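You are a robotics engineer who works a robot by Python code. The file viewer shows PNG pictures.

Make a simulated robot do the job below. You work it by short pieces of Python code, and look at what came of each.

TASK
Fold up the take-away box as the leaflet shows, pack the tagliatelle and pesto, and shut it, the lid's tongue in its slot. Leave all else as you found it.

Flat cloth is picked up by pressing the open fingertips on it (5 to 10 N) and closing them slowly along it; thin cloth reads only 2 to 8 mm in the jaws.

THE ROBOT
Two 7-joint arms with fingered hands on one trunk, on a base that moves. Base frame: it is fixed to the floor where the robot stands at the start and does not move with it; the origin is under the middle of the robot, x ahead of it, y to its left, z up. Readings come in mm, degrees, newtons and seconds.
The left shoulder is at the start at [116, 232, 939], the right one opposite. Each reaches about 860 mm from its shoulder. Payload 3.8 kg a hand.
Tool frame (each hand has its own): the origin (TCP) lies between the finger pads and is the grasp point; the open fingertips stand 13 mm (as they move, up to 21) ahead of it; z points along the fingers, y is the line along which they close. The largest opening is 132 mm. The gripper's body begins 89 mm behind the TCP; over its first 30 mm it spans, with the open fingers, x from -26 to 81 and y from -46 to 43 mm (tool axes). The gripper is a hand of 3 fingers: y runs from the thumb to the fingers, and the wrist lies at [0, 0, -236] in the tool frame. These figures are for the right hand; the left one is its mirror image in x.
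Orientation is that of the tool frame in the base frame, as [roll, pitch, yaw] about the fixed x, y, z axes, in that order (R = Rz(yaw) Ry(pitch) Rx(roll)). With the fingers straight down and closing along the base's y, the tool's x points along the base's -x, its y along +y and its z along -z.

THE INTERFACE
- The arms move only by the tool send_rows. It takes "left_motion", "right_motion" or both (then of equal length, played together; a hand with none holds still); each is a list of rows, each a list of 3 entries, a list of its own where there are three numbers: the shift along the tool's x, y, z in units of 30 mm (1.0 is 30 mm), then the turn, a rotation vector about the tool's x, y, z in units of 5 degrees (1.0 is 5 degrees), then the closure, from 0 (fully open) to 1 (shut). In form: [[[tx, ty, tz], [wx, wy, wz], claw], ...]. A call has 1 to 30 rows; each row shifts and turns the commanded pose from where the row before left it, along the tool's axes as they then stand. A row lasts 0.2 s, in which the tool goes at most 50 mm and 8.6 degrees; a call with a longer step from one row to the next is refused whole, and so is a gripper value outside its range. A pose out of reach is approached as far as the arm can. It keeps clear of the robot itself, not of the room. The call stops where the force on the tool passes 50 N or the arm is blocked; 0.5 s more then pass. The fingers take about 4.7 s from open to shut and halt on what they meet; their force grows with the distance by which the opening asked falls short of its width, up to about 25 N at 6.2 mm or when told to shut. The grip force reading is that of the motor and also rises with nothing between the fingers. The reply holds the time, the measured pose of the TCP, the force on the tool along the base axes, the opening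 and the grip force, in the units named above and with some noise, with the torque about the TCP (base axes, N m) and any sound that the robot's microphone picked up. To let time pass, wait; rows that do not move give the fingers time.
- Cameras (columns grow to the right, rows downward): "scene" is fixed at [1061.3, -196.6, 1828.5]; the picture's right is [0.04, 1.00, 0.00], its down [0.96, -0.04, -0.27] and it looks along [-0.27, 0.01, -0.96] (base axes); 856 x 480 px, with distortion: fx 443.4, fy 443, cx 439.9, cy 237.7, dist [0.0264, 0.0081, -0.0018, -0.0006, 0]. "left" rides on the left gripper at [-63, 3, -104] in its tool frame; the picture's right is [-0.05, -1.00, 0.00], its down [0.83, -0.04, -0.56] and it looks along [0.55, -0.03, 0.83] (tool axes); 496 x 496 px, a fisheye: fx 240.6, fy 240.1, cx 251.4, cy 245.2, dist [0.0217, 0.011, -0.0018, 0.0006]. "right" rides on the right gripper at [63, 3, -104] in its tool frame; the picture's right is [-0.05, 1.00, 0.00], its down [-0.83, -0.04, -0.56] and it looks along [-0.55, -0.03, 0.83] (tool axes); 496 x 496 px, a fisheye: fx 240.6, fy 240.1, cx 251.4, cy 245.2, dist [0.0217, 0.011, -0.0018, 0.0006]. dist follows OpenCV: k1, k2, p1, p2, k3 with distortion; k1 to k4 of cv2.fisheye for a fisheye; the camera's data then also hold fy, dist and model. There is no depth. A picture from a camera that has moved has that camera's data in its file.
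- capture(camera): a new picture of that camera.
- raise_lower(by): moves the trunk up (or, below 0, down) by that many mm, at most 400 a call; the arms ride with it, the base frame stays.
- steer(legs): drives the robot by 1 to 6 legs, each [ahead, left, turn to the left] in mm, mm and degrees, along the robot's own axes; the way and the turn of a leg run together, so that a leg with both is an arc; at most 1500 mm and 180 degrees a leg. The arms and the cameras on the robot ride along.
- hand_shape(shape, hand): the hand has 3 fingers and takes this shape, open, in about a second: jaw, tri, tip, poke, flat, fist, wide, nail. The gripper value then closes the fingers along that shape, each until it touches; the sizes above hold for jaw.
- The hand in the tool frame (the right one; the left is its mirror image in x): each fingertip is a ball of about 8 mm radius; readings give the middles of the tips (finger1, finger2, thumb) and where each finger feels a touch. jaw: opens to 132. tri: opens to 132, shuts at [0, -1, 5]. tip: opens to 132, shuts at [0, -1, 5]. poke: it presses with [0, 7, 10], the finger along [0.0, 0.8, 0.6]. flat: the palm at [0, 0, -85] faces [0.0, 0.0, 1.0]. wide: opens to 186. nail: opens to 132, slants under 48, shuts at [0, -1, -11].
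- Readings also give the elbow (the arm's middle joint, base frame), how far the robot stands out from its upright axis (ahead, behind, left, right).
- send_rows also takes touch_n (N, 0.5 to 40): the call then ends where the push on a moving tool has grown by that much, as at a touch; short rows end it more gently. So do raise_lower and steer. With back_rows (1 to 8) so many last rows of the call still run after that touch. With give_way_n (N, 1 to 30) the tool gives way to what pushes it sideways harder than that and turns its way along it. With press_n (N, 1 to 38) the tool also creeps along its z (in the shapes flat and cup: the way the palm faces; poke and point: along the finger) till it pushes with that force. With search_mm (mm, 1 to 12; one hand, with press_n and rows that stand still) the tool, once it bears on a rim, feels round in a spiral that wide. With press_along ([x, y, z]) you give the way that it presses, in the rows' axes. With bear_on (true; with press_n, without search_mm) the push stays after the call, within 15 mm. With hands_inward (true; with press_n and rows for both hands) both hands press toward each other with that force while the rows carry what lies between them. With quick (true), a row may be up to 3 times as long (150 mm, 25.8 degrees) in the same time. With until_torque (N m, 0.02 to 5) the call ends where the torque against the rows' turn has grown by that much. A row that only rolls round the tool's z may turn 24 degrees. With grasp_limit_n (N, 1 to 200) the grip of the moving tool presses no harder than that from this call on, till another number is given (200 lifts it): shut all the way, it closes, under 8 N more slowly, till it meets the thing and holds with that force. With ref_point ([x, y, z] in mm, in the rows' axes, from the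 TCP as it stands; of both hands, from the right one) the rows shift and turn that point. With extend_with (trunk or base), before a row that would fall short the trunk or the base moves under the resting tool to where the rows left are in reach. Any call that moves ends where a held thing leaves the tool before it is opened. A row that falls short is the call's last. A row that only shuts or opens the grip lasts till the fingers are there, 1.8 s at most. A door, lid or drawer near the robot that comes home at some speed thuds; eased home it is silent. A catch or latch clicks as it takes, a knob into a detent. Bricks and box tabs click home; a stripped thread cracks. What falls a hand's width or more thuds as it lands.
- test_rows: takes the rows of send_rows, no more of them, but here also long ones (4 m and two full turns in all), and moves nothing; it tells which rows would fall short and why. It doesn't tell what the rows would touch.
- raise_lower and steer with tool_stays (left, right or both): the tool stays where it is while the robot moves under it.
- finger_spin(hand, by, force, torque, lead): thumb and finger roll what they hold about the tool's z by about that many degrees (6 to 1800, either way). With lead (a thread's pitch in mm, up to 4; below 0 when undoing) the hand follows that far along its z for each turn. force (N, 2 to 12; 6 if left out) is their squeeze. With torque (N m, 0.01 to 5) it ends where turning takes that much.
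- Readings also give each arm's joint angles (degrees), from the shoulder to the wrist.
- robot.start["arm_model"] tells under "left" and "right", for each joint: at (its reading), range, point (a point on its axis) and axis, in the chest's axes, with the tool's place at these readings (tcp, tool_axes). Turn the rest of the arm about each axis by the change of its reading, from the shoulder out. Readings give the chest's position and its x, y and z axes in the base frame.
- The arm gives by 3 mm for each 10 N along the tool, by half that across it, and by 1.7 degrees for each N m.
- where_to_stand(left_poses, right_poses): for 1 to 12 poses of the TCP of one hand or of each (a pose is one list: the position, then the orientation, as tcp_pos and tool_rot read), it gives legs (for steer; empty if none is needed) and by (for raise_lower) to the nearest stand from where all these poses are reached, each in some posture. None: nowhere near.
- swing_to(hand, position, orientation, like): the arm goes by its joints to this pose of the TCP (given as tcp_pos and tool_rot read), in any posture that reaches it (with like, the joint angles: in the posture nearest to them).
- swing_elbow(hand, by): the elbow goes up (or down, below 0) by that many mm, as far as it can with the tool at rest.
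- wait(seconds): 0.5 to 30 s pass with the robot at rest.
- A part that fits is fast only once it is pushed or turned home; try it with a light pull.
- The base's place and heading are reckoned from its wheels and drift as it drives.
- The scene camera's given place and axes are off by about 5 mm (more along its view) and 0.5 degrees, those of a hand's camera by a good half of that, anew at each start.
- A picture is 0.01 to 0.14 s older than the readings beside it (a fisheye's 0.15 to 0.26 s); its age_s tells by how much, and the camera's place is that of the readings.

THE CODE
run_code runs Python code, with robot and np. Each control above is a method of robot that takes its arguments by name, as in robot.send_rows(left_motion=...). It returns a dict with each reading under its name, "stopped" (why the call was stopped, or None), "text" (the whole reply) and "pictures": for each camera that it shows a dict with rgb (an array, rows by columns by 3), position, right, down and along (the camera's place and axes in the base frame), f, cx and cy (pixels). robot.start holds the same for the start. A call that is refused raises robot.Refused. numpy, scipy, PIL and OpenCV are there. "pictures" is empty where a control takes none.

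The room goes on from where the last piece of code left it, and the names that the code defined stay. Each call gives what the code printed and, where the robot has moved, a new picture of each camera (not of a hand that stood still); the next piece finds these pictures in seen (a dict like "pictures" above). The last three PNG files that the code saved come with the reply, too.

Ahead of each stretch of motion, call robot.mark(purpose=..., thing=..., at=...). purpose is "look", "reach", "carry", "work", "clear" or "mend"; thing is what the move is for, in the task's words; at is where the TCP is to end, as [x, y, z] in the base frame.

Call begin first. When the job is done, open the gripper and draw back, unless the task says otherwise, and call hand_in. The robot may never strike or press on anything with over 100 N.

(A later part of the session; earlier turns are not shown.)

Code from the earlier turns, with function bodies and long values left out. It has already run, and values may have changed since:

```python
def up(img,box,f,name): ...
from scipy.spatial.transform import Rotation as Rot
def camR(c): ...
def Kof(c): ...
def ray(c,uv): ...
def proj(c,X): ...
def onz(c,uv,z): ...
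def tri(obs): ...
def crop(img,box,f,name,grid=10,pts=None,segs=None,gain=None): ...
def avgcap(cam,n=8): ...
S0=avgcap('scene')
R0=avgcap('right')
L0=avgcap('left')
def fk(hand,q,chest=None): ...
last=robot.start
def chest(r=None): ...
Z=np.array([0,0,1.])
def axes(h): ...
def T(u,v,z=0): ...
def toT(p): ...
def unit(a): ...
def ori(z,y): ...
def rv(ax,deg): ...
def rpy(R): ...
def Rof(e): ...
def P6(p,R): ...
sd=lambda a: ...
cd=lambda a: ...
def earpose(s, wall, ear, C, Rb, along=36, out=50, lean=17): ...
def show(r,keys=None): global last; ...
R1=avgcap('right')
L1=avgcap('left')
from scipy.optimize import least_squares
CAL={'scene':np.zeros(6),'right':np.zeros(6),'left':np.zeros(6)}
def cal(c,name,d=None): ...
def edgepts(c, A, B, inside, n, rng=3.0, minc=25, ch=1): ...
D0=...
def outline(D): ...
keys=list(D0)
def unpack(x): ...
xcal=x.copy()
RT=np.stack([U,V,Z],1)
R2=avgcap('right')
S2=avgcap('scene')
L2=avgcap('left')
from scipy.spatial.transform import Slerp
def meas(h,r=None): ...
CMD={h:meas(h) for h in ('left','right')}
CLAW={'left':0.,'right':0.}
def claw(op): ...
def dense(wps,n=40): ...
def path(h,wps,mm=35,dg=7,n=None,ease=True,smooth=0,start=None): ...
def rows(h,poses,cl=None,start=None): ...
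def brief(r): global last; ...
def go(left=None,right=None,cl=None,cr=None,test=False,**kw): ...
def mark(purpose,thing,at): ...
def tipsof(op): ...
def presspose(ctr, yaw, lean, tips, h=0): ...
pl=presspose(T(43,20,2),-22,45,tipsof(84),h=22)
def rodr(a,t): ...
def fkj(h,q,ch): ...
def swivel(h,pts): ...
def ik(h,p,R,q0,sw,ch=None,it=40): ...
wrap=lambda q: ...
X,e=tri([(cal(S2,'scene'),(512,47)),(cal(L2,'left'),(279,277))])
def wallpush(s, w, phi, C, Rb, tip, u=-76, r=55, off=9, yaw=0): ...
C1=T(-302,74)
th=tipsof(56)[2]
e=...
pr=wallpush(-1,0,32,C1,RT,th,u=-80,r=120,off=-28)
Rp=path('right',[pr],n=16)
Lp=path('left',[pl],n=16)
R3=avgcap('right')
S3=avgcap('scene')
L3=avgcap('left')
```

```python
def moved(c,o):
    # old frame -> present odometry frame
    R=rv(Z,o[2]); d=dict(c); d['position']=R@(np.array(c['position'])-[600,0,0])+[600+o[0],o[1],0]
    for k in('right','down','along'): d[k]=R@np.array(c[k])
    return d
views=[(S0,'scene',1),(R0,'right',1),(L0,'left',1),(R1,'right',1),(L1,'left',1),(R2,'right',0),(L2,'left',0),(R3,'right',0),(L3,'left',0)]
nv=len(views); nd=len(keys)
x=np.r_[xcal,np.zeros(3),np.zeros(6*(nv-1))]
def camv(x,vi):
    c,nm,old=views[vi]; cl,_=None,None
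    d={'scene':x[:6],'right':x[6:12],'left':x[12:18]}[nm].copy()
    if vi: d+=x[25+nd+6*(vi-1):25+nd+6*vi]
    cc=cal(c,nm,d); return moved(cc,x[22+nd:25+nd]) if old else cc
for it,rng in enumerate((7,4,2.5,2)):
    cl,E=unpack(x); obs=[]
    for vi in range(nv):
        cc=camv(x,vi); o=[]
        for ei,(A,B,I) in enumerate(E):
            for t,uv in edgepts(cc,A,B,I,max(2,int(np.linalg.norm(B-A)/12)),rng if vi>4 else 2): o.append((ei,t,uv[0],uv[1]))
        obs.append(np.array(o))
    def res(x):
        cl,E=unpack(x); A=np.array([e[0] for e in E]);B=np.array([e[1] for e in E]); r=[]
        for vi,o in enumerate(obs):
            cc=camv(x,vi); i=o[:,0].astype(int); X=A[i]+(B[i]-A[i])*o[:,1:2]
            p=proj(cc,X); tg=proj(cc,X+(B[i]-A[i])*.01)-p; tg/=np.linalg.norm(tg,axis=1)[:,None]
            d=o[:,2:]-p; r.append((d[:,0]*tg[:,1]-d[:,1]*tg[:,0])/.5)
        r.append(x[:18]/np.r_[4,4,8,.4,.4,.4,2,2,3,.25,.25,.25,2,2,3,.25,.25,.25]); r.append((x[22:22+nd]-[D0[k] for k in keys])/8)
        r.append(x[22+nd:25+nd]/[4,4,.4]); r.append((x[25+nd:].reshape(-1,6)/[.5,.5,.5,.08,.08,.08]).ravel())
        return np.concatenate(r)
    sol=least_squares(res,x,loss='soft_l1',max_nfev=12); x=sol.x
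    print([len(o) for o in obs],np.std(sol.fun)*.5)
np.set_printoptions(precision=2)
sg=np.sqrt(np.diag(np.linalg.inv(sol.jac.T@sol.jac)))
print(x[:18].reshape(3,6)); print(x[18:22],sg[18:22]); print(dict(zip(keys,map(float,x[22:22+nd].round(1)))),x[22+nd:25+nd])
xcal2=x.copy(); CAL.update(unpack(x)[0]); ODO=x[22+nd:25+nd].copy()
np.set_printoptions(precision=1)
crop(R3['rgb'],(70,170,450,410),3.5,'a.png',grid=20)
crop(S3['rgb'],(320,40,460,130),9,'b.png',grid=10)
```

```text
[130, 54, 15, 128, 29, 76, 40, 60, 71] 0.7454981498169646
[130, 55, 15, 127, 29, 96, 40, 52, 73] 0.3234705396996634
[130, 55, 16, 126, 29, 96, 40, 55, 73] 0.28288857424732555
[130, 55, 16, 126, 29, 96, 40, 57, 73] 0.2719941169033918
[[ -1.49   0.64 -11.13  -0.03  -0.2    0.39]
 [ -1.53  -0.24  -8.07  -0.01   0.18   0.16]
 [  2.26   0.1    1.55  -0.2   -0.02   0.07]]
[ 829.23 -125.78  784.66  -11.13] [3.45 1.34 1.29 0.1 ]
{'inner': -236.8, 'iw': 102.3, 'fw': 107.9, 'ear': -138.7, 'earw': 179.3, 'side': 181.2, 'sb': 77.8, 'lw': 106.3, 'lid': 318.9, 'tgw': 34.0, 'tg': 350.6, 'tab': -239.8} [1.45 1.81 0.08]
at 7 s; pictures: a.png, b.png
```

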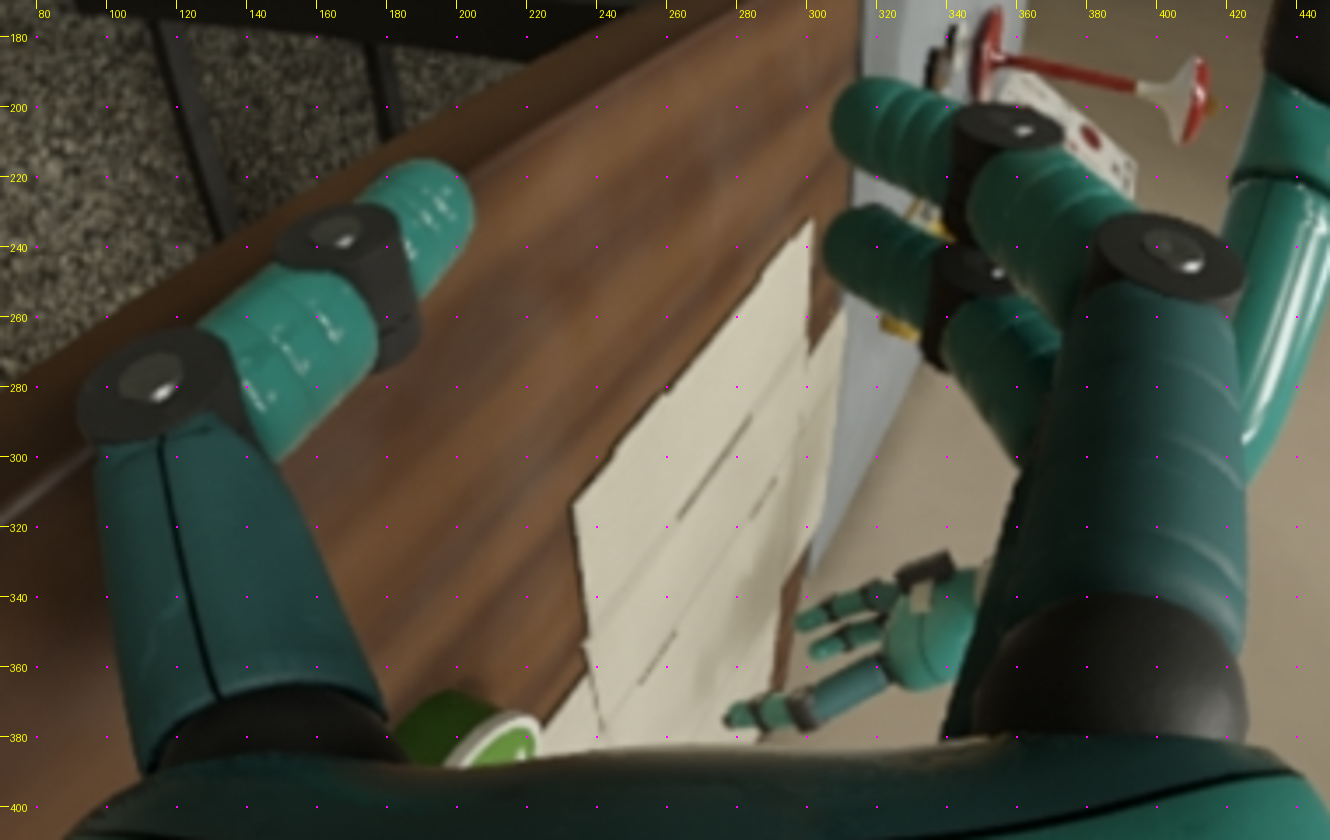

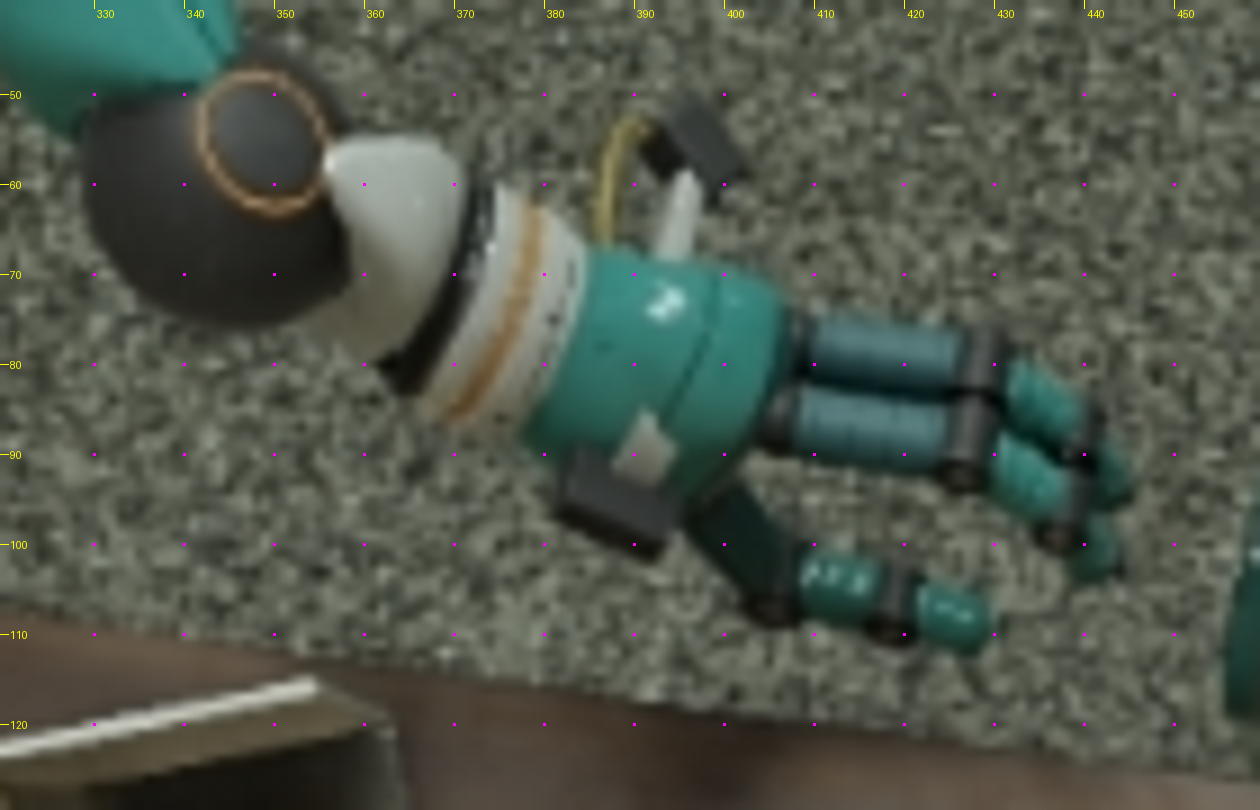

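```python
def tipsW(h,r=None):
    r=r or last; p,R=meas(h,r); return np.array(r[h+'_fingertips'])@R.T+p
print(proj(R3,tipsW('right')),proj(cal(R3,'right'),tipsW('right')))
def onplane(c,uv,p0,n):
    d=ray(c,uv); o=np.array(c['position']); return o+d*((p0-o)@n)/(d@n)
p,R=meas('right')
for nm,uv,xx in [('thumb dip',(166,237),10),('thumb pip',(113,279),11),('f dip',(358,205.5),22),('f pip',(404,242.5),23)]:
    print(nm,(onplane(R3,uv,p+R[:,0]*xx,R[:,0])-p)@R)
print(toT(tipsW('left')))
tl=np.array(last['left_fingertips'])
pl0=presspose(T(41,18,2),-22,45,tl,h=22); pl1=presspose(T(41,18,2),-22,45,tl,h=-4)
mark('reach','take-away box',pl1[0])
r=go(left=path('left',[pl0],n=1)+path('left',[pl1],mm=3,ease=False,start=pl0),touch_n=3)
print(tipsW('left'))
```

```text
[[319.6 204.8]
 [315.8 244. ]
 [181.8 232.6]] [[317.4 207.5]
 [314.  244.3]
 [187.6 233.9]]
thumb dip [ 10.  -38.  -16.6]
thumb pip [ 11.  -50.8 -46.3]
f dip [ 22.   46.2 -18. ]
f pip [ 23.   50.8 -48.4]
[[ 67.7  61.3  55. ]
 [ 52.6  69.   38. ]
 [ 22.  -27.3  37.7]]
t 9.8 stopped: stopped in row 9 (left hand): the force on the tool changed by as much as was asked; the commanded pose now lies on the row's line, as far along as the tool got ["left joints allow a turn about the tool's z of: [130.0, -250.0]", "stopped in row 9 (left hand): the force on the tool changed by as much as was asked; the commanded pose now lies on the row's line, as far along as the tool got"] chest [155.1, 60.5, 1051.8]
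  left T [44.2 16.8 25.4] err [0. 0. 0.] [0. 0. 0.] F [-0.3 -0.1  1. ] M [-0.01, 0.02, -0.03] op 83.3 0.1 
     q [113.1, 26.9, -85.7, 51.8, -119.3, 43.8, -47.1] elbowT [-324.9  268.8  250.3] tips [[-11.9, 49.7, 4.6], [12.1, 49.6, 5.1], [0.5, -50.7, 4.0]] {'left_touch': [None, None, [5.0, -57.0, 12.9]], "left joints allow a turn about the tool's z of": [130.0, -250.0]}
  right T [-382.  -142.7   67.7] err [0.  1.5 1.2] [ 0.   0.2 -0.1] F [-0.6  0.6 -0.3] M [-0.01, -0.01, 0.05] op 55.6 0.0 
     q [82.3, 108.0, -79.2, 128.3, 161.3, -39.9, -100.3] elbowT [-587.7 -497.9  343.8] tips [[11.9, 35.9, 5.3], [-12.2, 35.9, 5.0], [0.1, -37.5, 3.7]] {}
[[ 914.2  -81.2  810.8]
 [ 900.8  -70.9  793.7]
 [ 852.3 -159.4  793.8]]
at 10 s; pictures: scene, left
```

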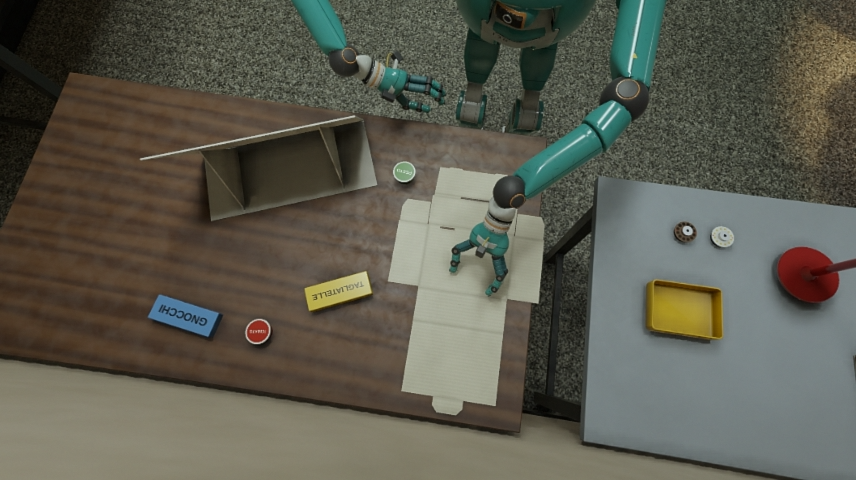

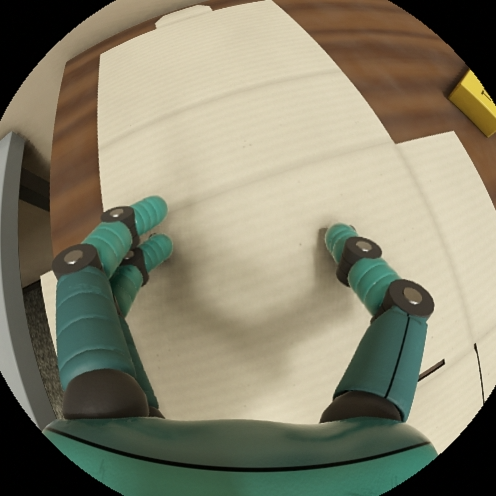

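```python
HD=-11.13; U,V=axes(HD); ZT=782.; C0=np.array([829.2,-125.8,ZT]); RT=np.stack([U,V,Z],1)
def cam(name,n=4):
    c=cal(avgcap(name,n),name); return moved(c,ODO) if name=='scene' else c
Sc=moved(cal(S0,'scene'),ODO)
for k,v in {'t0':(546,137.5),'t1':(519.5,431.5),'t2':(70,73)}.items(): print(k,toT(onz(Sc,v,ZT)))
print(toT(onz(moved(cal(L0,'left'),ODO),(243,91),ZT)))
print('pesto',toT(tri([(Sc,(403.8,171.3)),(moved(cal(R0,'right'),ODO),(237.2,304.2))])[0]))
p,R=CMD['left']
def down(h): return [float(a) for a in CMD[h][1].T@-Z]
pp=p+U*-20+V*35
mark('work','take-away box',pp)
r=go(left=[(p,R)]*3+path('left',[(pp,R)],mm=12),press_n=6,press_along=down('left'))
def fitflat(c,x0,sel=None,rngs=(6,3,2),D=None):
    D=D or dict(zip(keys,xcal2[22:22+nd])); O=[o for o in outline(D) if sel is None or sel(o)]
    def EE(x):
        C=T(x[0],x[1],2); Rb=RT@rv(Z,x[2])
        return [(C+Rb@[a[0],a[1],0],C+Rb@[b[0],b[1],0],Rb@[i[0],i[1],0]) for a,b,i in O]
    x=np.array(x0,float)
    for rng in rngs:
        o=np.array([(ei,t,*uv) for ei,(A,B,I) in enumerate(EE(x)) for t,uv in edgepts(c,A,B,I,max(2,int(np.linalg.norm(B-A)/10)),rng)])
        def res(x):
            E=EE(x); A=np.array([e[0] for e in E]);B=np.array([e[1] for e in E]); i=o[:,0].astype(int); X=A[i]+(B[i]-A[i])*o[:,1:2]
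            p=proj(c,X); tg=proj(c,X+(B[i]-A[i])*.01)-p; tg/=np.linalg.norm(tg,axis=1)[:,None]; d=o[:,2:]-p
            return (d[:,0]*tg[:,1]-d[:,1]*tg[:,0])/.4
        s=least_squares(res,x,loss='cauchy'); x=s.x
    return x,len(o),round(float(np.median(abs(s.fun))*.4),2)
print(fitflat(cam('scene'),[-20,35,0]),fitflat(cam('scene'),[0,0,0]))
```

```text
t0 [-360.6  163.7    0. ]
t1 [363.8 165.9   0. ]
t2 [ -358.  -1126.3     0. ]
[-362.2  165.1    0. ]
pesto [-201.8 -187.1   22.2]
t 11.9 stopped: None ["left joints allow a turn about the tool's z of: [150.0, -250.0]"] chest [156.3, 59.2, 1052.5]
  left T [25.6 51.  19.4] err [0. 0. 0.] [0. 0. 0.] F [ 1.4 -1.9  6.6] M [-0.31, 0.15, 0.07] op 84.4 0.1 
     q [111.6, 35.9, -86.3, 66.0, -124.9, 44.5, -39.3] elbowT [-327.3  319.4  252. ] tips [[-11.9, 49.7, 4.6], [12.2, 49.8, 5.1], [1.1, -53.2, 5.6]] {'left_touch': [None, None, [4.5, -59.8, 12.7]], "left joints allow a turn about the tool's z of": [150.0, -250.0]}
  right T [-380.7 -141.    61.8] err [-0.2  1.3  1.3] [ 0.   0.2 -0.1] F [ 0.2 -0.1 -0.6] M [-0.04, 0.02, -0.02] op 55.6 0.1 
     q [82.3, 108.0, -79.2, 128.3, 161.3, -39.9, -100.3] elbowT [-586.1 -496.1  337.8] tips [[11.9, 35.9, 5.3], [-12.2, 35.9, 5.0], [0.1, -37.5, 3.7]] {}
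(array([-0.4, 39.5,  0. ]), 30, 0.13) (array([-0.2,  0.1,  0. ]), 146, 0.1)
at 12 s; pictures: scene, left
```

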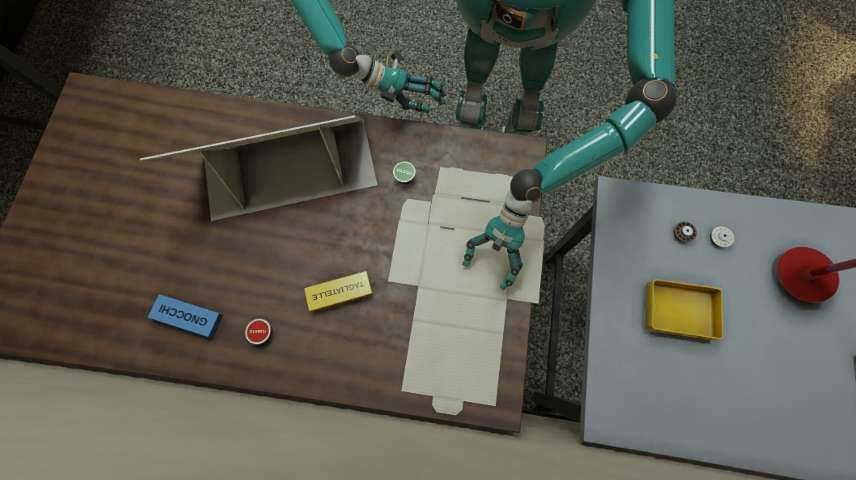

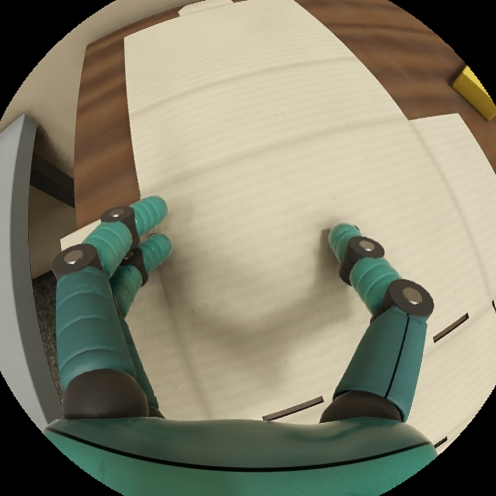

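```python
tl=np.array(robot.start['left_fingertips'])
pl0=presspose(T(36,2,2),-22,45,tl,h=7); pl1=presspose(T(36,2,2),-22,45,tl,h=-3)
p,R=CMD['left']
mark('mend','take-away box',pl1[0])
r=go(left=path('left',[(p+Z*7+(pl0[0]-p)*.08,R),pl0],n=9),cl=0)
r=go(left=path('left',[pl1],mm=2,ease=False),touch_n=3)
print(toT(tipsW('left')))
c=cam('left'); crop(c['rgb'],(60,180,440,320),3.5,'a.png',grid=20)
```

```text
t 14.1 stopped: None ["left joints allow a turn about the tool's z of: [130.0, -240.0]"] chest [156.6, 59.4, 1052.4]
  left T [34.7  5.4 18.7] err [-2.   3.3 -5.4] [1.  0.4 0.1] F [-0.   1.1  2.1] M [-0.12, 0.07, -0.06] op 131.8 0.0 
     q [113.1, 26.3, -85.3, 53.5, -120.4, 44.9, -44.8] elbowT [-327.9  266.4  244.8] tips [[-12.0, 74.2, 6.7], [12.1, 74.4, 5.6], [0.2, -75.3, 5.0]] {'left_touch': [None, None, [4.9, -82.9, 10.6]], "left joints allow a turn about the tool's z of": [130.0, -240.0]}
  right T [-380.6 -140.7   61.8] err [-0.1  1.6  1.3] [ 0.   0.2 -0.1] F [ 0.2 -0.1  0.1] M [-0.02, -0.03, -0.01] op 55.6 0.0 
     q [82.3, 108.0, -79.2, 128.3, 161.3, -39.9, -100.3] elbowT [-586.1 -496.1  337.8] tips [[11.9, 35.9, 5.3], [-12.2, 35.9, 5.0], [0.1, -37.5, 3.7]] {}
t 15.2 stopped: stopped in row 3 (left hand): the force on the tool changed by as much as was asked; the commanded pose now lies on the row's line, as far along as the tool got ["left joints allow a turn about the tool's z of: [130.0, -240.0]", "stopped in row 3 (left hand): the force on the tool changed by as much as was asked; the commanded pose now lies on the row's line, as far along as the tool got"] chest [156.7, 59.3, 1052.4]
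  left T [34.6  3.7 18.2] err [0. 0. 0.] [0. 0. 0.] F [0.4 0.6 0.6] M [-0.03, 0.06, -0.05] op 130.9 0.1 
     q [113.0, 26.2, -85.2, 53.4, -120.5, 44.6, -44.6] elbowT [-324.   266.7  245.9] tips [[-12.0, 74.2, 6.7], [12.1, 74.4, 5.6], [0.2, -75.0, 4.4]] {'left_touch': [None, None, [4.5, -84.2, 9.9]], "left joints allow a turn about the tool's z of": [130.0, -240.0]}
  right T [-380.5 -140.8   61.8] err [0.  1.5 1.3] [ 0.   0.2 -0.1] F [0.9 1.  0.1] M [0.0, -0.02, 0.01] op 55.6 0.1 
     q [82.3, 108.0, -79.2, 128.3, 161.3, -39.9, -100.3] elbowT [-586.1 -496.1  337.8] tips [[11.9, 35.9, 5.3], [-12.2, 35.9, 5.0], [0.1, -37.5, 3.7]] {}
[[ 74.5  67.1  26.9]
 [ 58.3  75.1  10.9]
 [  9.5 -66.6   9.8]]
at 15 s; pictures: scene, left, a.png
```

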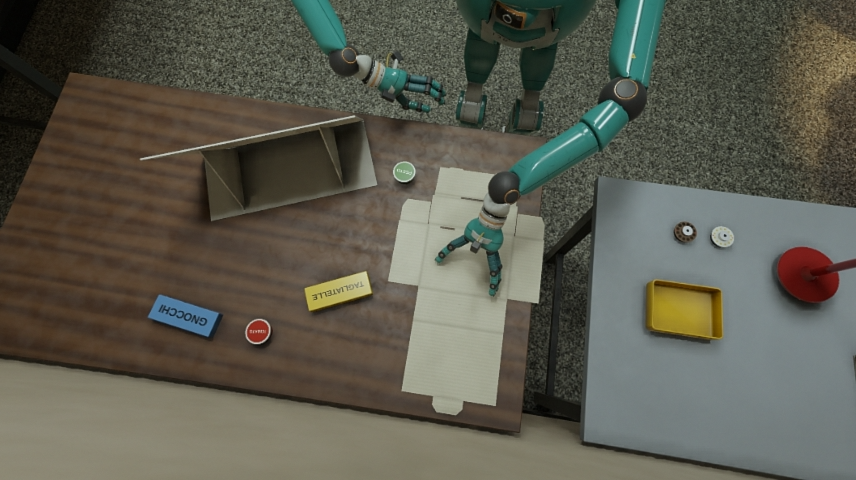

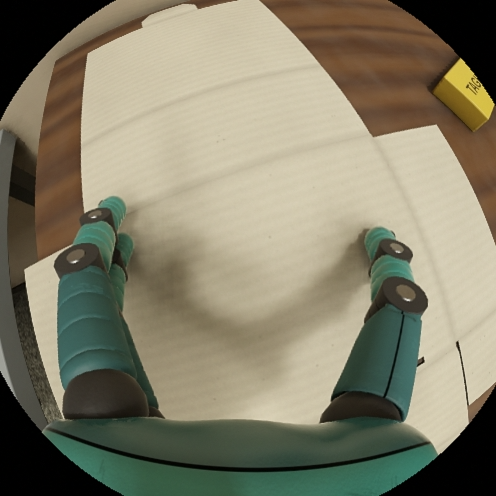

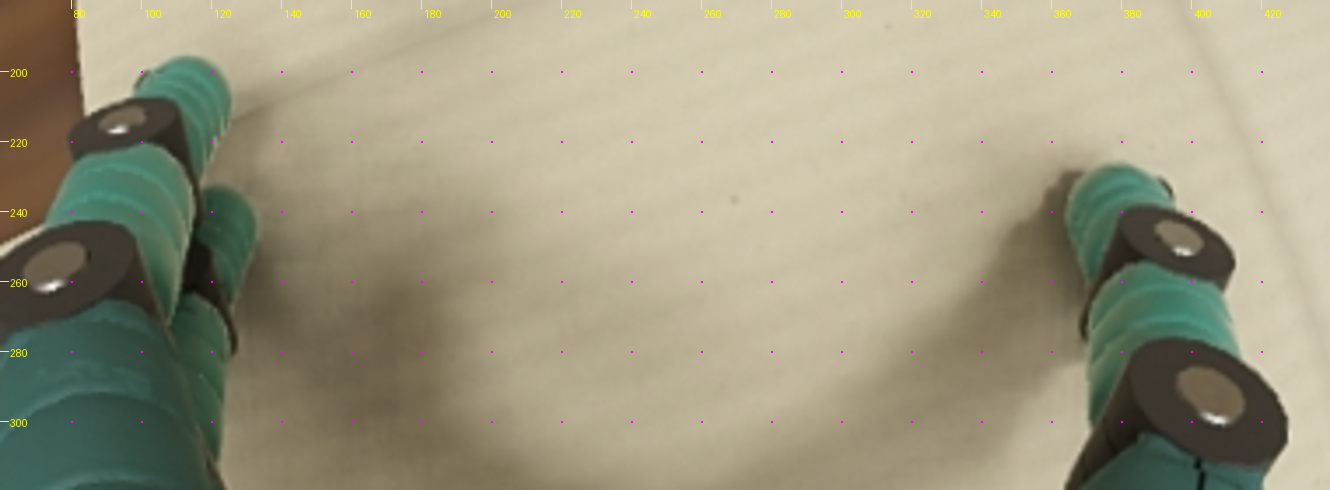

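```python
p,R=CMD['left']
ax=np.cross(R[:,1],Z); R1_=rv(ax,-0.5)@R
mark('work','take-away box',p)
r=go(left=[(p,R1_)]*5,press_n=9,press_along=down('left'))
def touches(h):
    t=last.get(h+'_touch') or [None]*3
    for a,b in zip(t,last[h+'_fingertips']):
        if a is not None: print('   touch',h,np.array(a)-b,round(float(np.linalg.norm(np.array(a)-b)),1),'T',toT(meas(h)[0]+meas(h)[1]@a))
touches('left'); print(toT(tipsW('left')))
```

```text
t 16.3 stopped: None ["left joints allow a turn about the tool's z of: [130.0, -240.0]"] chest [156.2, 59.7, 1052.5]
  left T [37.3  4.7 16.8] err [0. 0. 0.] [0. 0. 0.] F [-0.1  0.7  7.7] M [-0.47, 0.27, -0.08] op 130.8 0.0 
     q [112.5, 26.3, -84.8, 53.0, -120.2, 43.5, -44.9] elbowT [-327.1  269.6  243.1] tips [[-12.0, 74.2, 6.7], [12.1, 74.4, 5.6], [0.0, -76.3, 2.8]] {'left_mean force': [0.01, 1.26, 6.52], 'left_touch': [None, [16.8, 75.3, 10.0], [4.7, -83.5, 9.6]], "left joints allow a turn about the tool's z of": [130.0, -240.0]}
  right T [-380.9 -140.7   61.9] err [-0.4  1.7  1.4] [ 0.   0.2 -0.1] F [ 0.4  0.9 -0.5] M [0.02, -0.02, 0.05] op 55.6 0.1 
     q [82.3, 108.0, -79.2, 128.3, 161.3, -39.9, -100.3] elbowT [-586.1 -496.1  337.8] tips [[11.9, 35.9, 5.3], [-12.2, 35.9, 5.0], [0.1, -37.5, 3.7]] {'right_mean force': [-0.16, -0.01, -0.02]}
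   touch left [4.7 0.9 4.4] 6.5 T [61.3 77.1  1.8]
   touch left [ 4.7 -7.2  6.8] 11.0 T [  9.2 -73.4   2.4]
[[ 77.4  68.2  24.2]
 [ 61.1  75.9   8.1]
 [ 10.5 -66.6  10.9]]
at 16 s; pictures: scene
```

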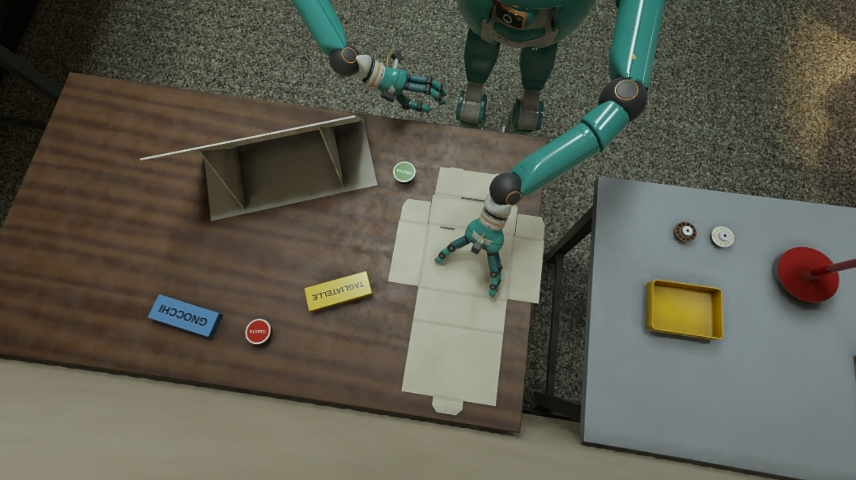

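```python
p,R=CMD['left']
ax=np.cross(R[:,1],Z); R1_=rv(ax,-4.2)@R
pp=p+U*-20+V*35
mark('work','take-away box',pp)
r=go(left=path('left',[(p,R1_)],n=3)+path('left',[(pp,R1_)],mm=12,start=(p,R1_)),press_n=7,press_along=down('left'))
touches('left'); print(toT(tipsW('left')))
c=cam('scene'); print(fitflat(c,[-20,35,0]),fitflat(c,[0,0,0]))
```

```text
t 18.5 stopped: None ["left joints allow a turn about the tool's z of: [150.0, -250.0]"] chest [156.0, 59.1, 1052.5]
  left T [16.4 35.7 19.4] err [0. 0. 0.] [0. 0. 0.] F [ 0.7 -3.3  7.5] M [0.46, -0.33, -0.14] op 132.0 0.0 
     q [110.8, 35.9, -84.2, 66.9, -123.1, 44.0, -39.6] elbowT [-326.8  321.1  245. ] tips [[-12.0, 74.2, 6.7], [11.8, 73.1, 6.0], [0.8, -74.7, 4.6]] {'left_touch': [None, [15.5, 79.2, 11.8], None], "left joints allow a turn about the tool's z of": [150.0, -250.0]}
  right T [-382.8 -142.2   61.1] err [-2.3  0.2  0.6] [ 0.   0.2 -0.1] F [-0.5 -0.4 -0.1] M [0.02, -0.03, 0.02] op 55.6 0.1 
     q [82.3, 108.0, -79.2, 128.3, 161.3, -39.9, -100.3] elbowT [-586.1 -496.1  337.8] tips [[11.9, 35.9, 5.3], [-12.2, 35.9, 5.0], [0.1, -37.5, 3.7]] {}
   touch left [3.7 6.1 5.8] 9.2 T [ 44.5 110.1   1.1]
[[ 57.2  99.1  24. ]
 [ 40.8 104.9   7.7]
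 [ -9.9 -34.2  14.6]]
(array([-3.3, 21.1,  0.7]), 43, 0.1) (array([-3.1,  4.5,  0.6]), 145, 0.1)
at 19 s; pictures: scene, left
```

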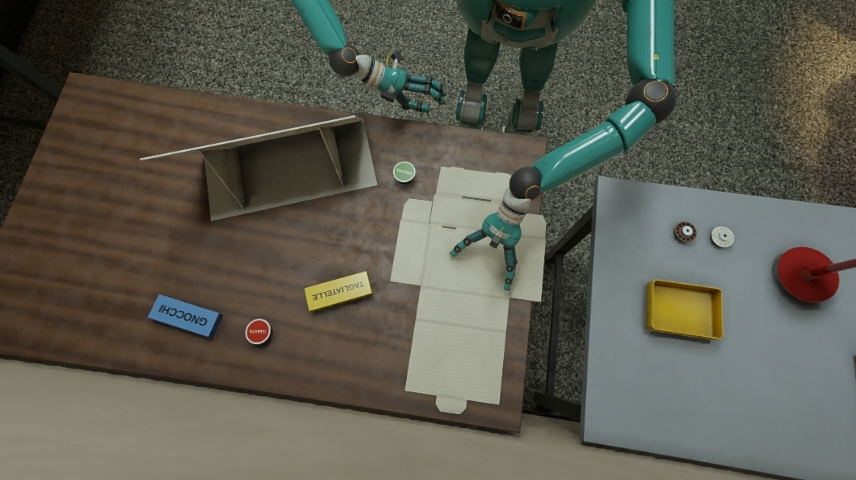

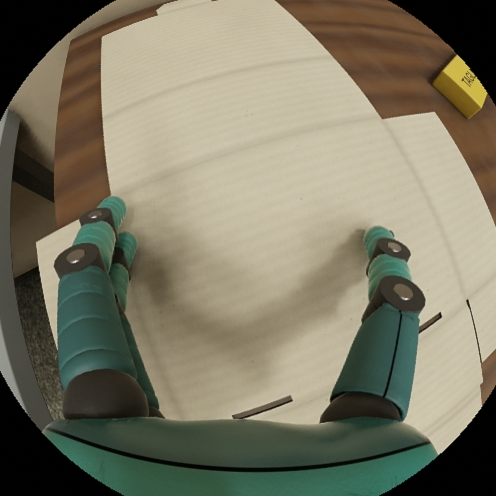

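```python
mark('mend','take-away box',T(0,-12,10))
r=robot.hand_shape(shape='wide',hand='left'); brief(r); touches('left'); print(toT(tipsW('left')))
CMD['left']=meas('left'); CLAW['left']=0.
```

```text
t 19.4 stopped: None [] chest [156.8, 59.3, 1052.4]
  left T [15.2 38.7 11.4] err [-1.2  2.9 -8. ] [-0.7  0.8  0.5] F [-0.7  0.3 -0.3] M [-0.01, -0.01, 0.0] op 185.9 0.0 
     q [110.2, 36.1, -84.1, 66.7, -122.6, 43.6, -39.4] elbowT [-329.3  326.3  247.6] tips [[-12.2, 103.4, -12.3], [11.6, 100.9, -12.9], [-0.1, -101.8, -15.3]] {}
  right T [-381.6 -141.3   62.2] err [-1.1  1.   1.7] [ 0.   0.2 -0.1] F [ 1.1  0.2 -0.3] M [0.01, 0.03, 0.02] op 55.6 0.0 
     q [82.3, 108.1, -79.2, 128.3, 161.3, -40.0, -100.2] elbowT [-586.1 -496.1  337.8] tips [[11.9, 35.9, 5.3], [-12.2, 35.9, 5.0], [0.1, -37.5, 3.7]] {}
[[ 54.4 134.5  28.2]
 [ 37.2 138.7  12. ]
 [-33.  -51.6  22.9]]
at 19 s; pictures: scene, left
```

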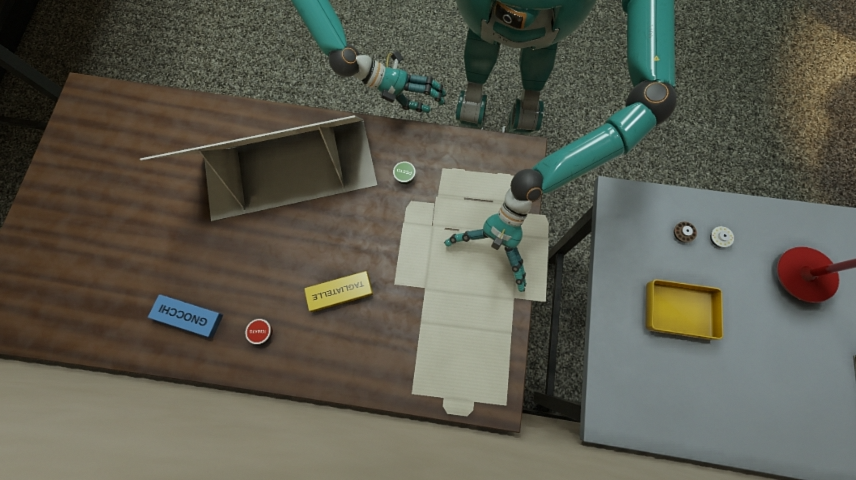

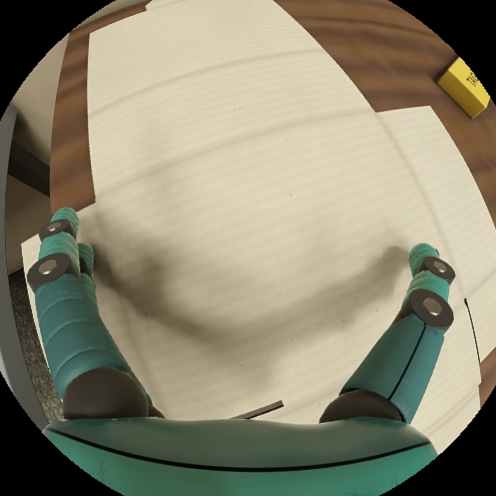

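```python
c=cam('scene'); f=fitflat(c,[0,19,1.2]); print(f); BX=f[0]
def B(u,v,z=0): return T(BX[0],BX[1])+RT@rv(Z,BX[2])@np.array([u,v,z],float)
def RB(): return RT@rv(Z,BX[2])
def toB(p): return (np.array(p)-T(BX[0],BX[1]))@RB()
tl=np.array(last['left_fingertips'])
pl0=presspose(B(3,-16,2),-22,36,tl,h=5); pl1=presspose(B(3,-16,2),-22,36,tl,h=-5)
p,R=CMD['left']
mark('mend','take-away box',pl1[0])
a=path('left',[((p+pl0[0])/2+Z*5,Slerp([0,1],Rot.from_matrix([R,pl0[1]]))(.5).as_matrix()),pl0],n=5)
go(left=a+[pl1],test=True)
r=go(left=a+[presspose(B(3,-16,2),-22,36,tl,h=h) for h in (1,-2,-4)])
touches('left'); print(toT(tipsW('left')))
```

```text
(array([-1.1, 13.7,  1.9]), 145, 0.1)
6 every row is in reach
left fingertips at the last pose, as now bent (base frame): [[901.0, -50.0, 802.0], [884.0, -41.0, 788.0], [780.0, -215.0, 789.0]]
t 21.4 stopped: None ["left joints allow a turn about the tool's z of: [120.0, -250.0]"] chest [156.6, 59.4, 1052.5]
  left T [15.3 -6.7 -0.1] err [ 0.6 -0.4  1.9] [-0.3 -0.1  0.4] F [0.5 0.6 2.9] M [0.03, 0.02, 0.01] op 185.4 0.0 
     q [113.4, 22.2, -83.4, 47.3, -111.0, 50.4, -52.4] elbowT [-328.4  244.7  240.5] tips [[-12.4, 101.0, -12.3], [12.3, 102.8, -12.5], [-0.1, -102.4, -16.7]] {'left_touch': [None, [15.7, 103.3, -7.4], [4.7, -102.6, -8.8]], "left joints allow a turn about the tool's z of": [120.0, -250.0]}
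  right T [-381.7 -141.4   62.1] err [-1.2  0.9  1.6] [ 0.   0.2 -0.1] F [-0.5  0.2 -0.5] M [-0.02, -0.01, -0.04] op 55.6 0.1 
     q [82.3, 108.0, -79.2, 128.3, 161.3, -39.9, -100.3] elbowT [-586.1 -496.1  337.8] tips [[11.9, 35.9, 5.3], [-12.2, 35.9, 5.0], [0.1, -37.5, 3.7]] {}
   touch left [3.4 0.5 5.1] 6.1 T [37.5 95.7  0.7]
   touch left [ 4.8 -0.2  7.9] 9.2 T [-30.9 -98.8   0.2]
[[ 54.8  85.5  21.1]
 [ 37.   95.1   6.8]
 [-31.7 -98.7   9.4]]
at 21 s; pictures: scene, left
```

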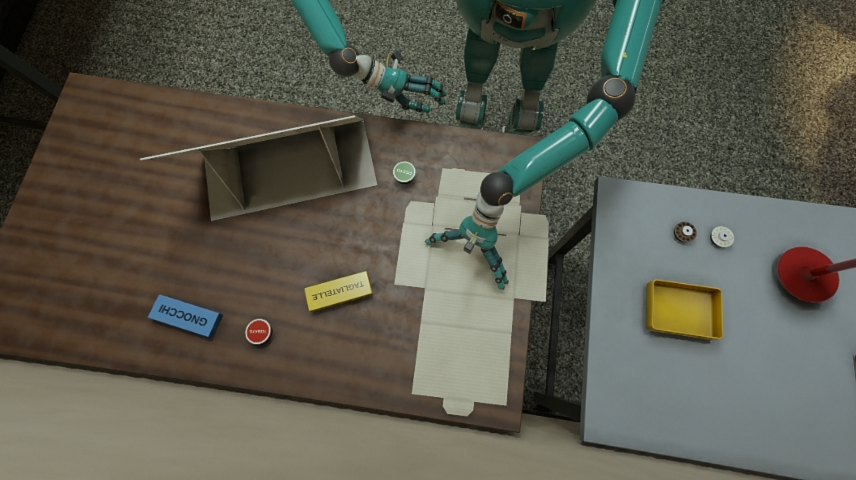

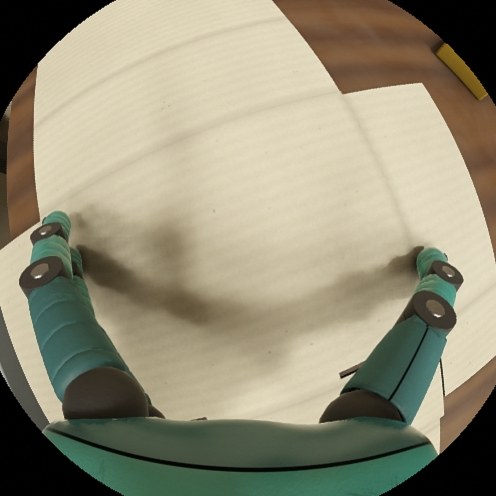

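```python
p,R=CMD['left']
R1_=rv(Z,-1.9)@R
pp=p+U*-90+V*58
mark('work','take-away box',p+U*-301+V*60)
r=go(left=path('left',[(p+U*-25+V*35,rv(Z,-1)@R),(pp,R1_)],mm=15,smooth=2),press_n=5,press_along=down('left'))
touches('left'); print(toT(tipsW('left')))
c=cam('scene'); f=fitflat(c,[-89,70,0]); print(f)
```

```text
t 23.7 stopped: None ["left joints allow a turn about the tool's z of: [180.0, -240.0]"] chest [156.5, 59.2, 1052.4]
  left T [-74.1  51.1  -1.2] err [0. 0. 0.] [0. 0. 0.] F [ 1.5 -1.1  5.9] M [-0.03, 0.11, -0.01] op 184.6 0.0 
     q [110.8, 43.3, -85.7, 87.9, -123.2, 55.8, -31.3] elbowT [-332.   363.3  259.3] tips [[-12.4, 101.0, -12.3], [12.3, 102.8, -12.5], [-0.2, -101.0, -16.2]] {'left_touch': [None, [14.3, 102.6, -8.7], [5.6, -107.6, -9.9]], "left joints allow a turn about the tool's z of": [180.0, -240.0]}
  right T [-381.8 -141.6   61.9] err [-1.2  0.8  1.4] [ 0.   0.2 -0.1] F [ 0.5 -0.1  0.5] M [0.02, -0.04, 0.02] op 55.6 0.1 
     q [82.3, 108.0, -79.2, 128.3, 161.3, -39.9, -100.3] elbowT [-586.1 -496.1  337.8] tips [[11.9, 35.9, 5.3], [-12.2, 35.9, 5.0], [0.1, -37.5, 3.7]] {}
   touch left [ 2.  -0.2  3.8] 4.3 T [-48.3 151.7   1.1]
   touch left [ 5.8 -6.6  6.3] 10.8 T [-126.7  -43.5   -0.3]
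[[ -31.3  141.9   19.6]
 [ -48.8  152.     5.3]
 [-123.2  -38.1    8.5]]
(array([-52.4,  48.1,   4. ]), 148, 0.08)
at 24 s; pictures: scene, left
```

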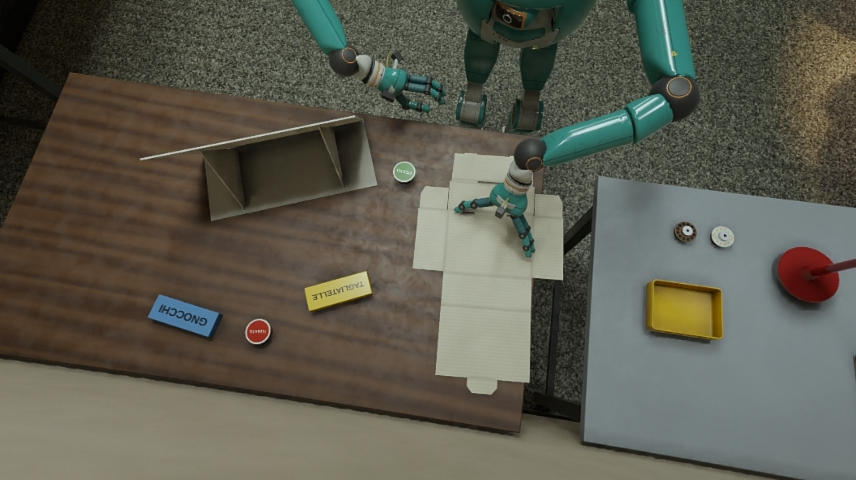

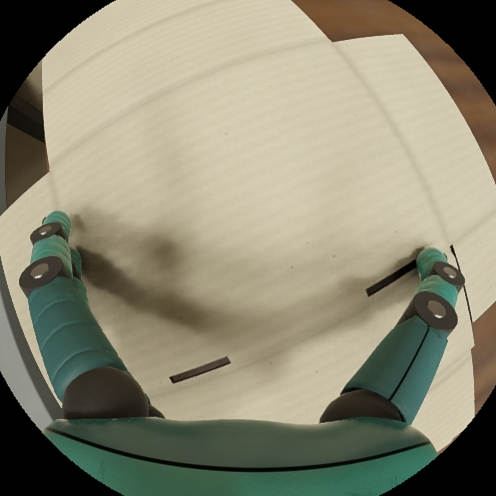

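```python
BX=f[0]
fm=np.array([0,102,-12.5])
def padpose(X,yaw,roll,h):
    R=RT@rv(Z,yaw)@rv([1,0,0],-roll)@ori([0,0,-1],[0,1,0]); return X+Z*(7+h)-R@fm,R
pl0=padpose(B(-5,-12,1.5),-70,5,11)
print(toT(pl0[0]+tl@pl0[1].T))
p,R=CMD['left']
a=path('left',[(p+Z*14,R),pl0],n=10,smooth=0)
a[0]=(p+Z*10,R)
go(left=a,test=True)
```

```text
[[ -51.1   24.8   19.2]
 [ -61.5   46.3   20. ]
 [-247.1  -33.7   40.1]]
10 every row is in reach
left fingertips at the last pose, as now bent (base frame): [[780.0, -91.0, 799.0], [779.0, -67.0, 800.0], [580.0, -109.0, 820.0]]
at 24 s; pictures: scene
```

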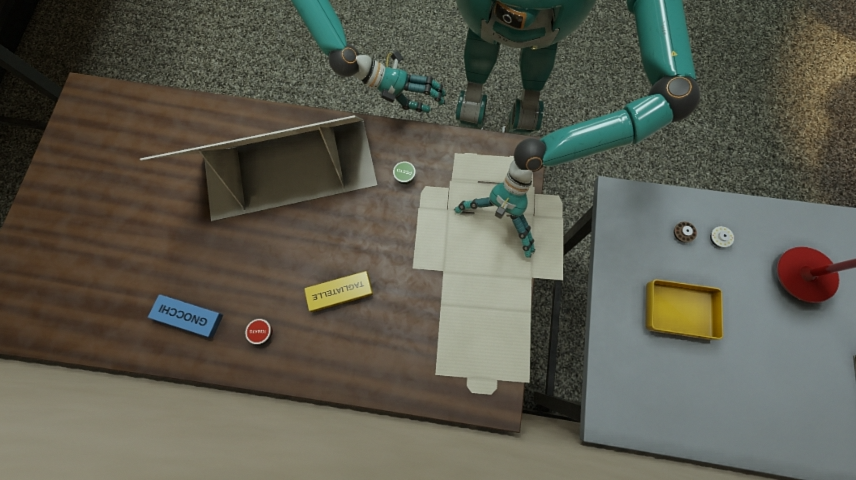

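```python
pl0=padpose(B(-5,-12,1.5),-70,3.5,10)
a=path('left',[pl0],n=10)
b=[]
for i,(pp,RR) in enumerate(a):
    zmin=toT(pp+tl@RR.T)[:,2].min(); b.append((pp+Z*max(0,18-zmin),RR))
print([round(float(toT(pp+tl@RR.T)[:,2].min()),1) for pp,RR in a])
mark('mend','take-away box',pl0[0])
r=go(left=b); CMD['left']=meas('left'); print(toT(tipsW('left')))
c=cam('scene'); f=fitflat(c,BX); print(f); BX=f[0]
```

```text
[7.8, 8.6, 10.0, 12.1, 14.8, 18.2, 21.0, 20.7, 19.5, 18.2]
t 26.0 stopped: None ["left joints allow a turn about the tool's z of: [60.0, -280.0]"] chest [156.8, 59.4, 1052.4]
  left T [-154.8   -0.2    9.3] err [-1.9 -0.9 -3. ] [0.2 0.1 0. ] F [-0.2 -0.   0.2] M [0.0, 0.01, 0.0] op 185.2 0.1 
     q [119.1, 22.3, -83.1, 53.0, -81.4, 84.8, -104.0] elbowT [-326.   235.8  273.2] tips [[-12.4, 101.0, -12.3], [11.4, 102.3, -13.3], [-0.8, -102.1, -15.4]] {"left joints allow a turn about the tool's z of": [60.0, -280.0]}
  right T [-381.6 -141.4   62. ] err [-1.1  0.9  1.5] [ 0.   0.2 -0.1] F [ 0.4 -0.3 -0.6] M [-0.03, 0.01, -0.03] op 55.6 0.0 
     q [82.3, 108.0, -79.2, 128.3, 161.3, -39.9, -100.2] elbowT [-586.1 -496.1  337.8] tips [[11.9, 35.9, 5.3], [-12.2, 35.9, 5.0], [0.1, -37.5, 3.7]] {}
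[[ -55.1   22.9   15.4]
 [ -62.    45.8   16.4]
 [-249.3  -35.6   30.9]]
(array([-52.7,  48.2,   3.9]), 141, 0.09)
at 26 s; pictures: scene, left
```

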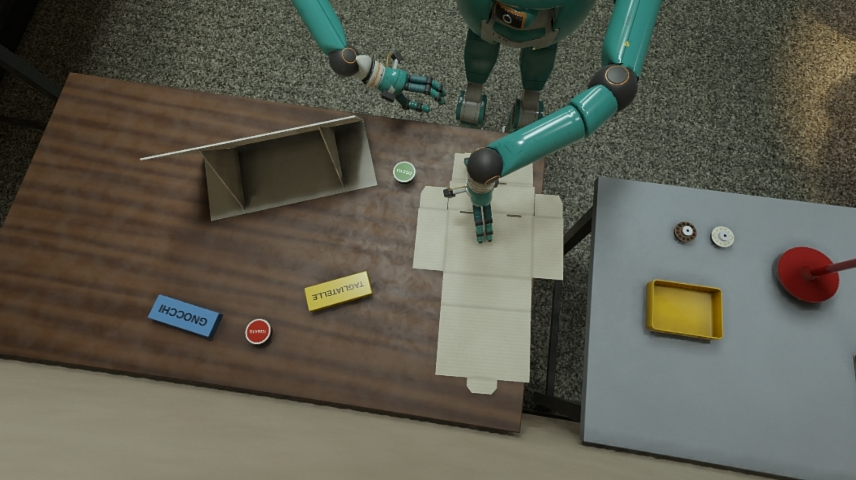

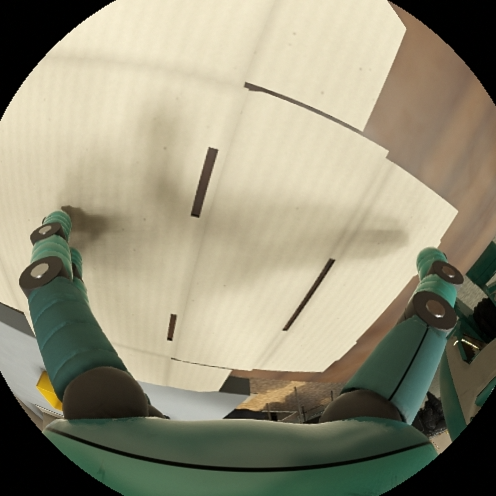

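```python
L4=cam('left',8); BX4=BX.copy()
p,R=CMD['left']
p1=p-Z*11; pp=p1+U*-130+V*22; R1_=rv(Z,-3)@R
pp=pp+R@fm-R1_@fm
mark('work','take-away box',p1+U*-250+V*26)
r=go(left=[(p-Z*6,R),(p-Z*9.5,R),(p1,R)]+path('left',[(pp,R1_)],mm=18,start=(p1,R)),press_n=5,press_along=down('left'))
touches('left'); print(toT(tipsW('left')))
c=cam('scene'); f=max([fitflat(c,[u,48+22*(u+52)/-130,2]) for u in range(-185,-50,12)],key=lambda f:f[1]); print(f); BX=f[0]
```

```text
t 28.9 stopped: None ["left joints allow a turn about the tool's z of: [90.0, -250.0]"] chest [156.7, 59.3, 1052.4]
  left T [-283.4   27.3   -1.9] err [0. 0. 0.] [0. 0. 0.] F [1.1 0.2 6.3] M [0.05, -0.58, -0.1] op 185.8 0.1 
     q [116.8, 37.3, -84.3, 97.2, -86.7, 80.0, -78.2] elbowT [-329.1  320.6  281.5] tips [[-12.5, 104.0, -14.6], [11.8, 103.8, -12.6], [-0.8, -102.1, -15.4]] {'left_touch': [[-12.8, 104.5, -7.4], [11.1, 103.1, -7.1], None], "left joints allow a turn about the tool's z of": [90.0, -250.0]}
  right T [-381.7 -141.5   62. ] err [-1.2  0.8  1.5] [ 0.   0.2 -0.1] F [ 0.2  0.4 -0.3] M [0.01, -0.04, 0.03] op 55.6 0.0 
     q [82.3, 108.0, -79.2, 128.3, 161.3, -39.9, -100.3] elbowT [-586.1 -496.1  337.8] tips [[11.9, 35.9, 5.3], [-12.2, 35.9, 5.0], [0.1, -37.5, 3.7]] {}
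   touch left [-0.3  0.5  7.2] 7.2 T [-179.4   45.     1.2]
   touch left [-0.7 -0.7  5.5] 5.6 T [-187.6   67.5    1.1]
[[-179.7   45.2    8.4]
 [-186.9   68.4    6.6]
 [-380.3   -2.6   17.6]]
(array([-149. ,   64.6,    2.5]), 139, 0.1)
at 29 s; pictures: scene, left
```

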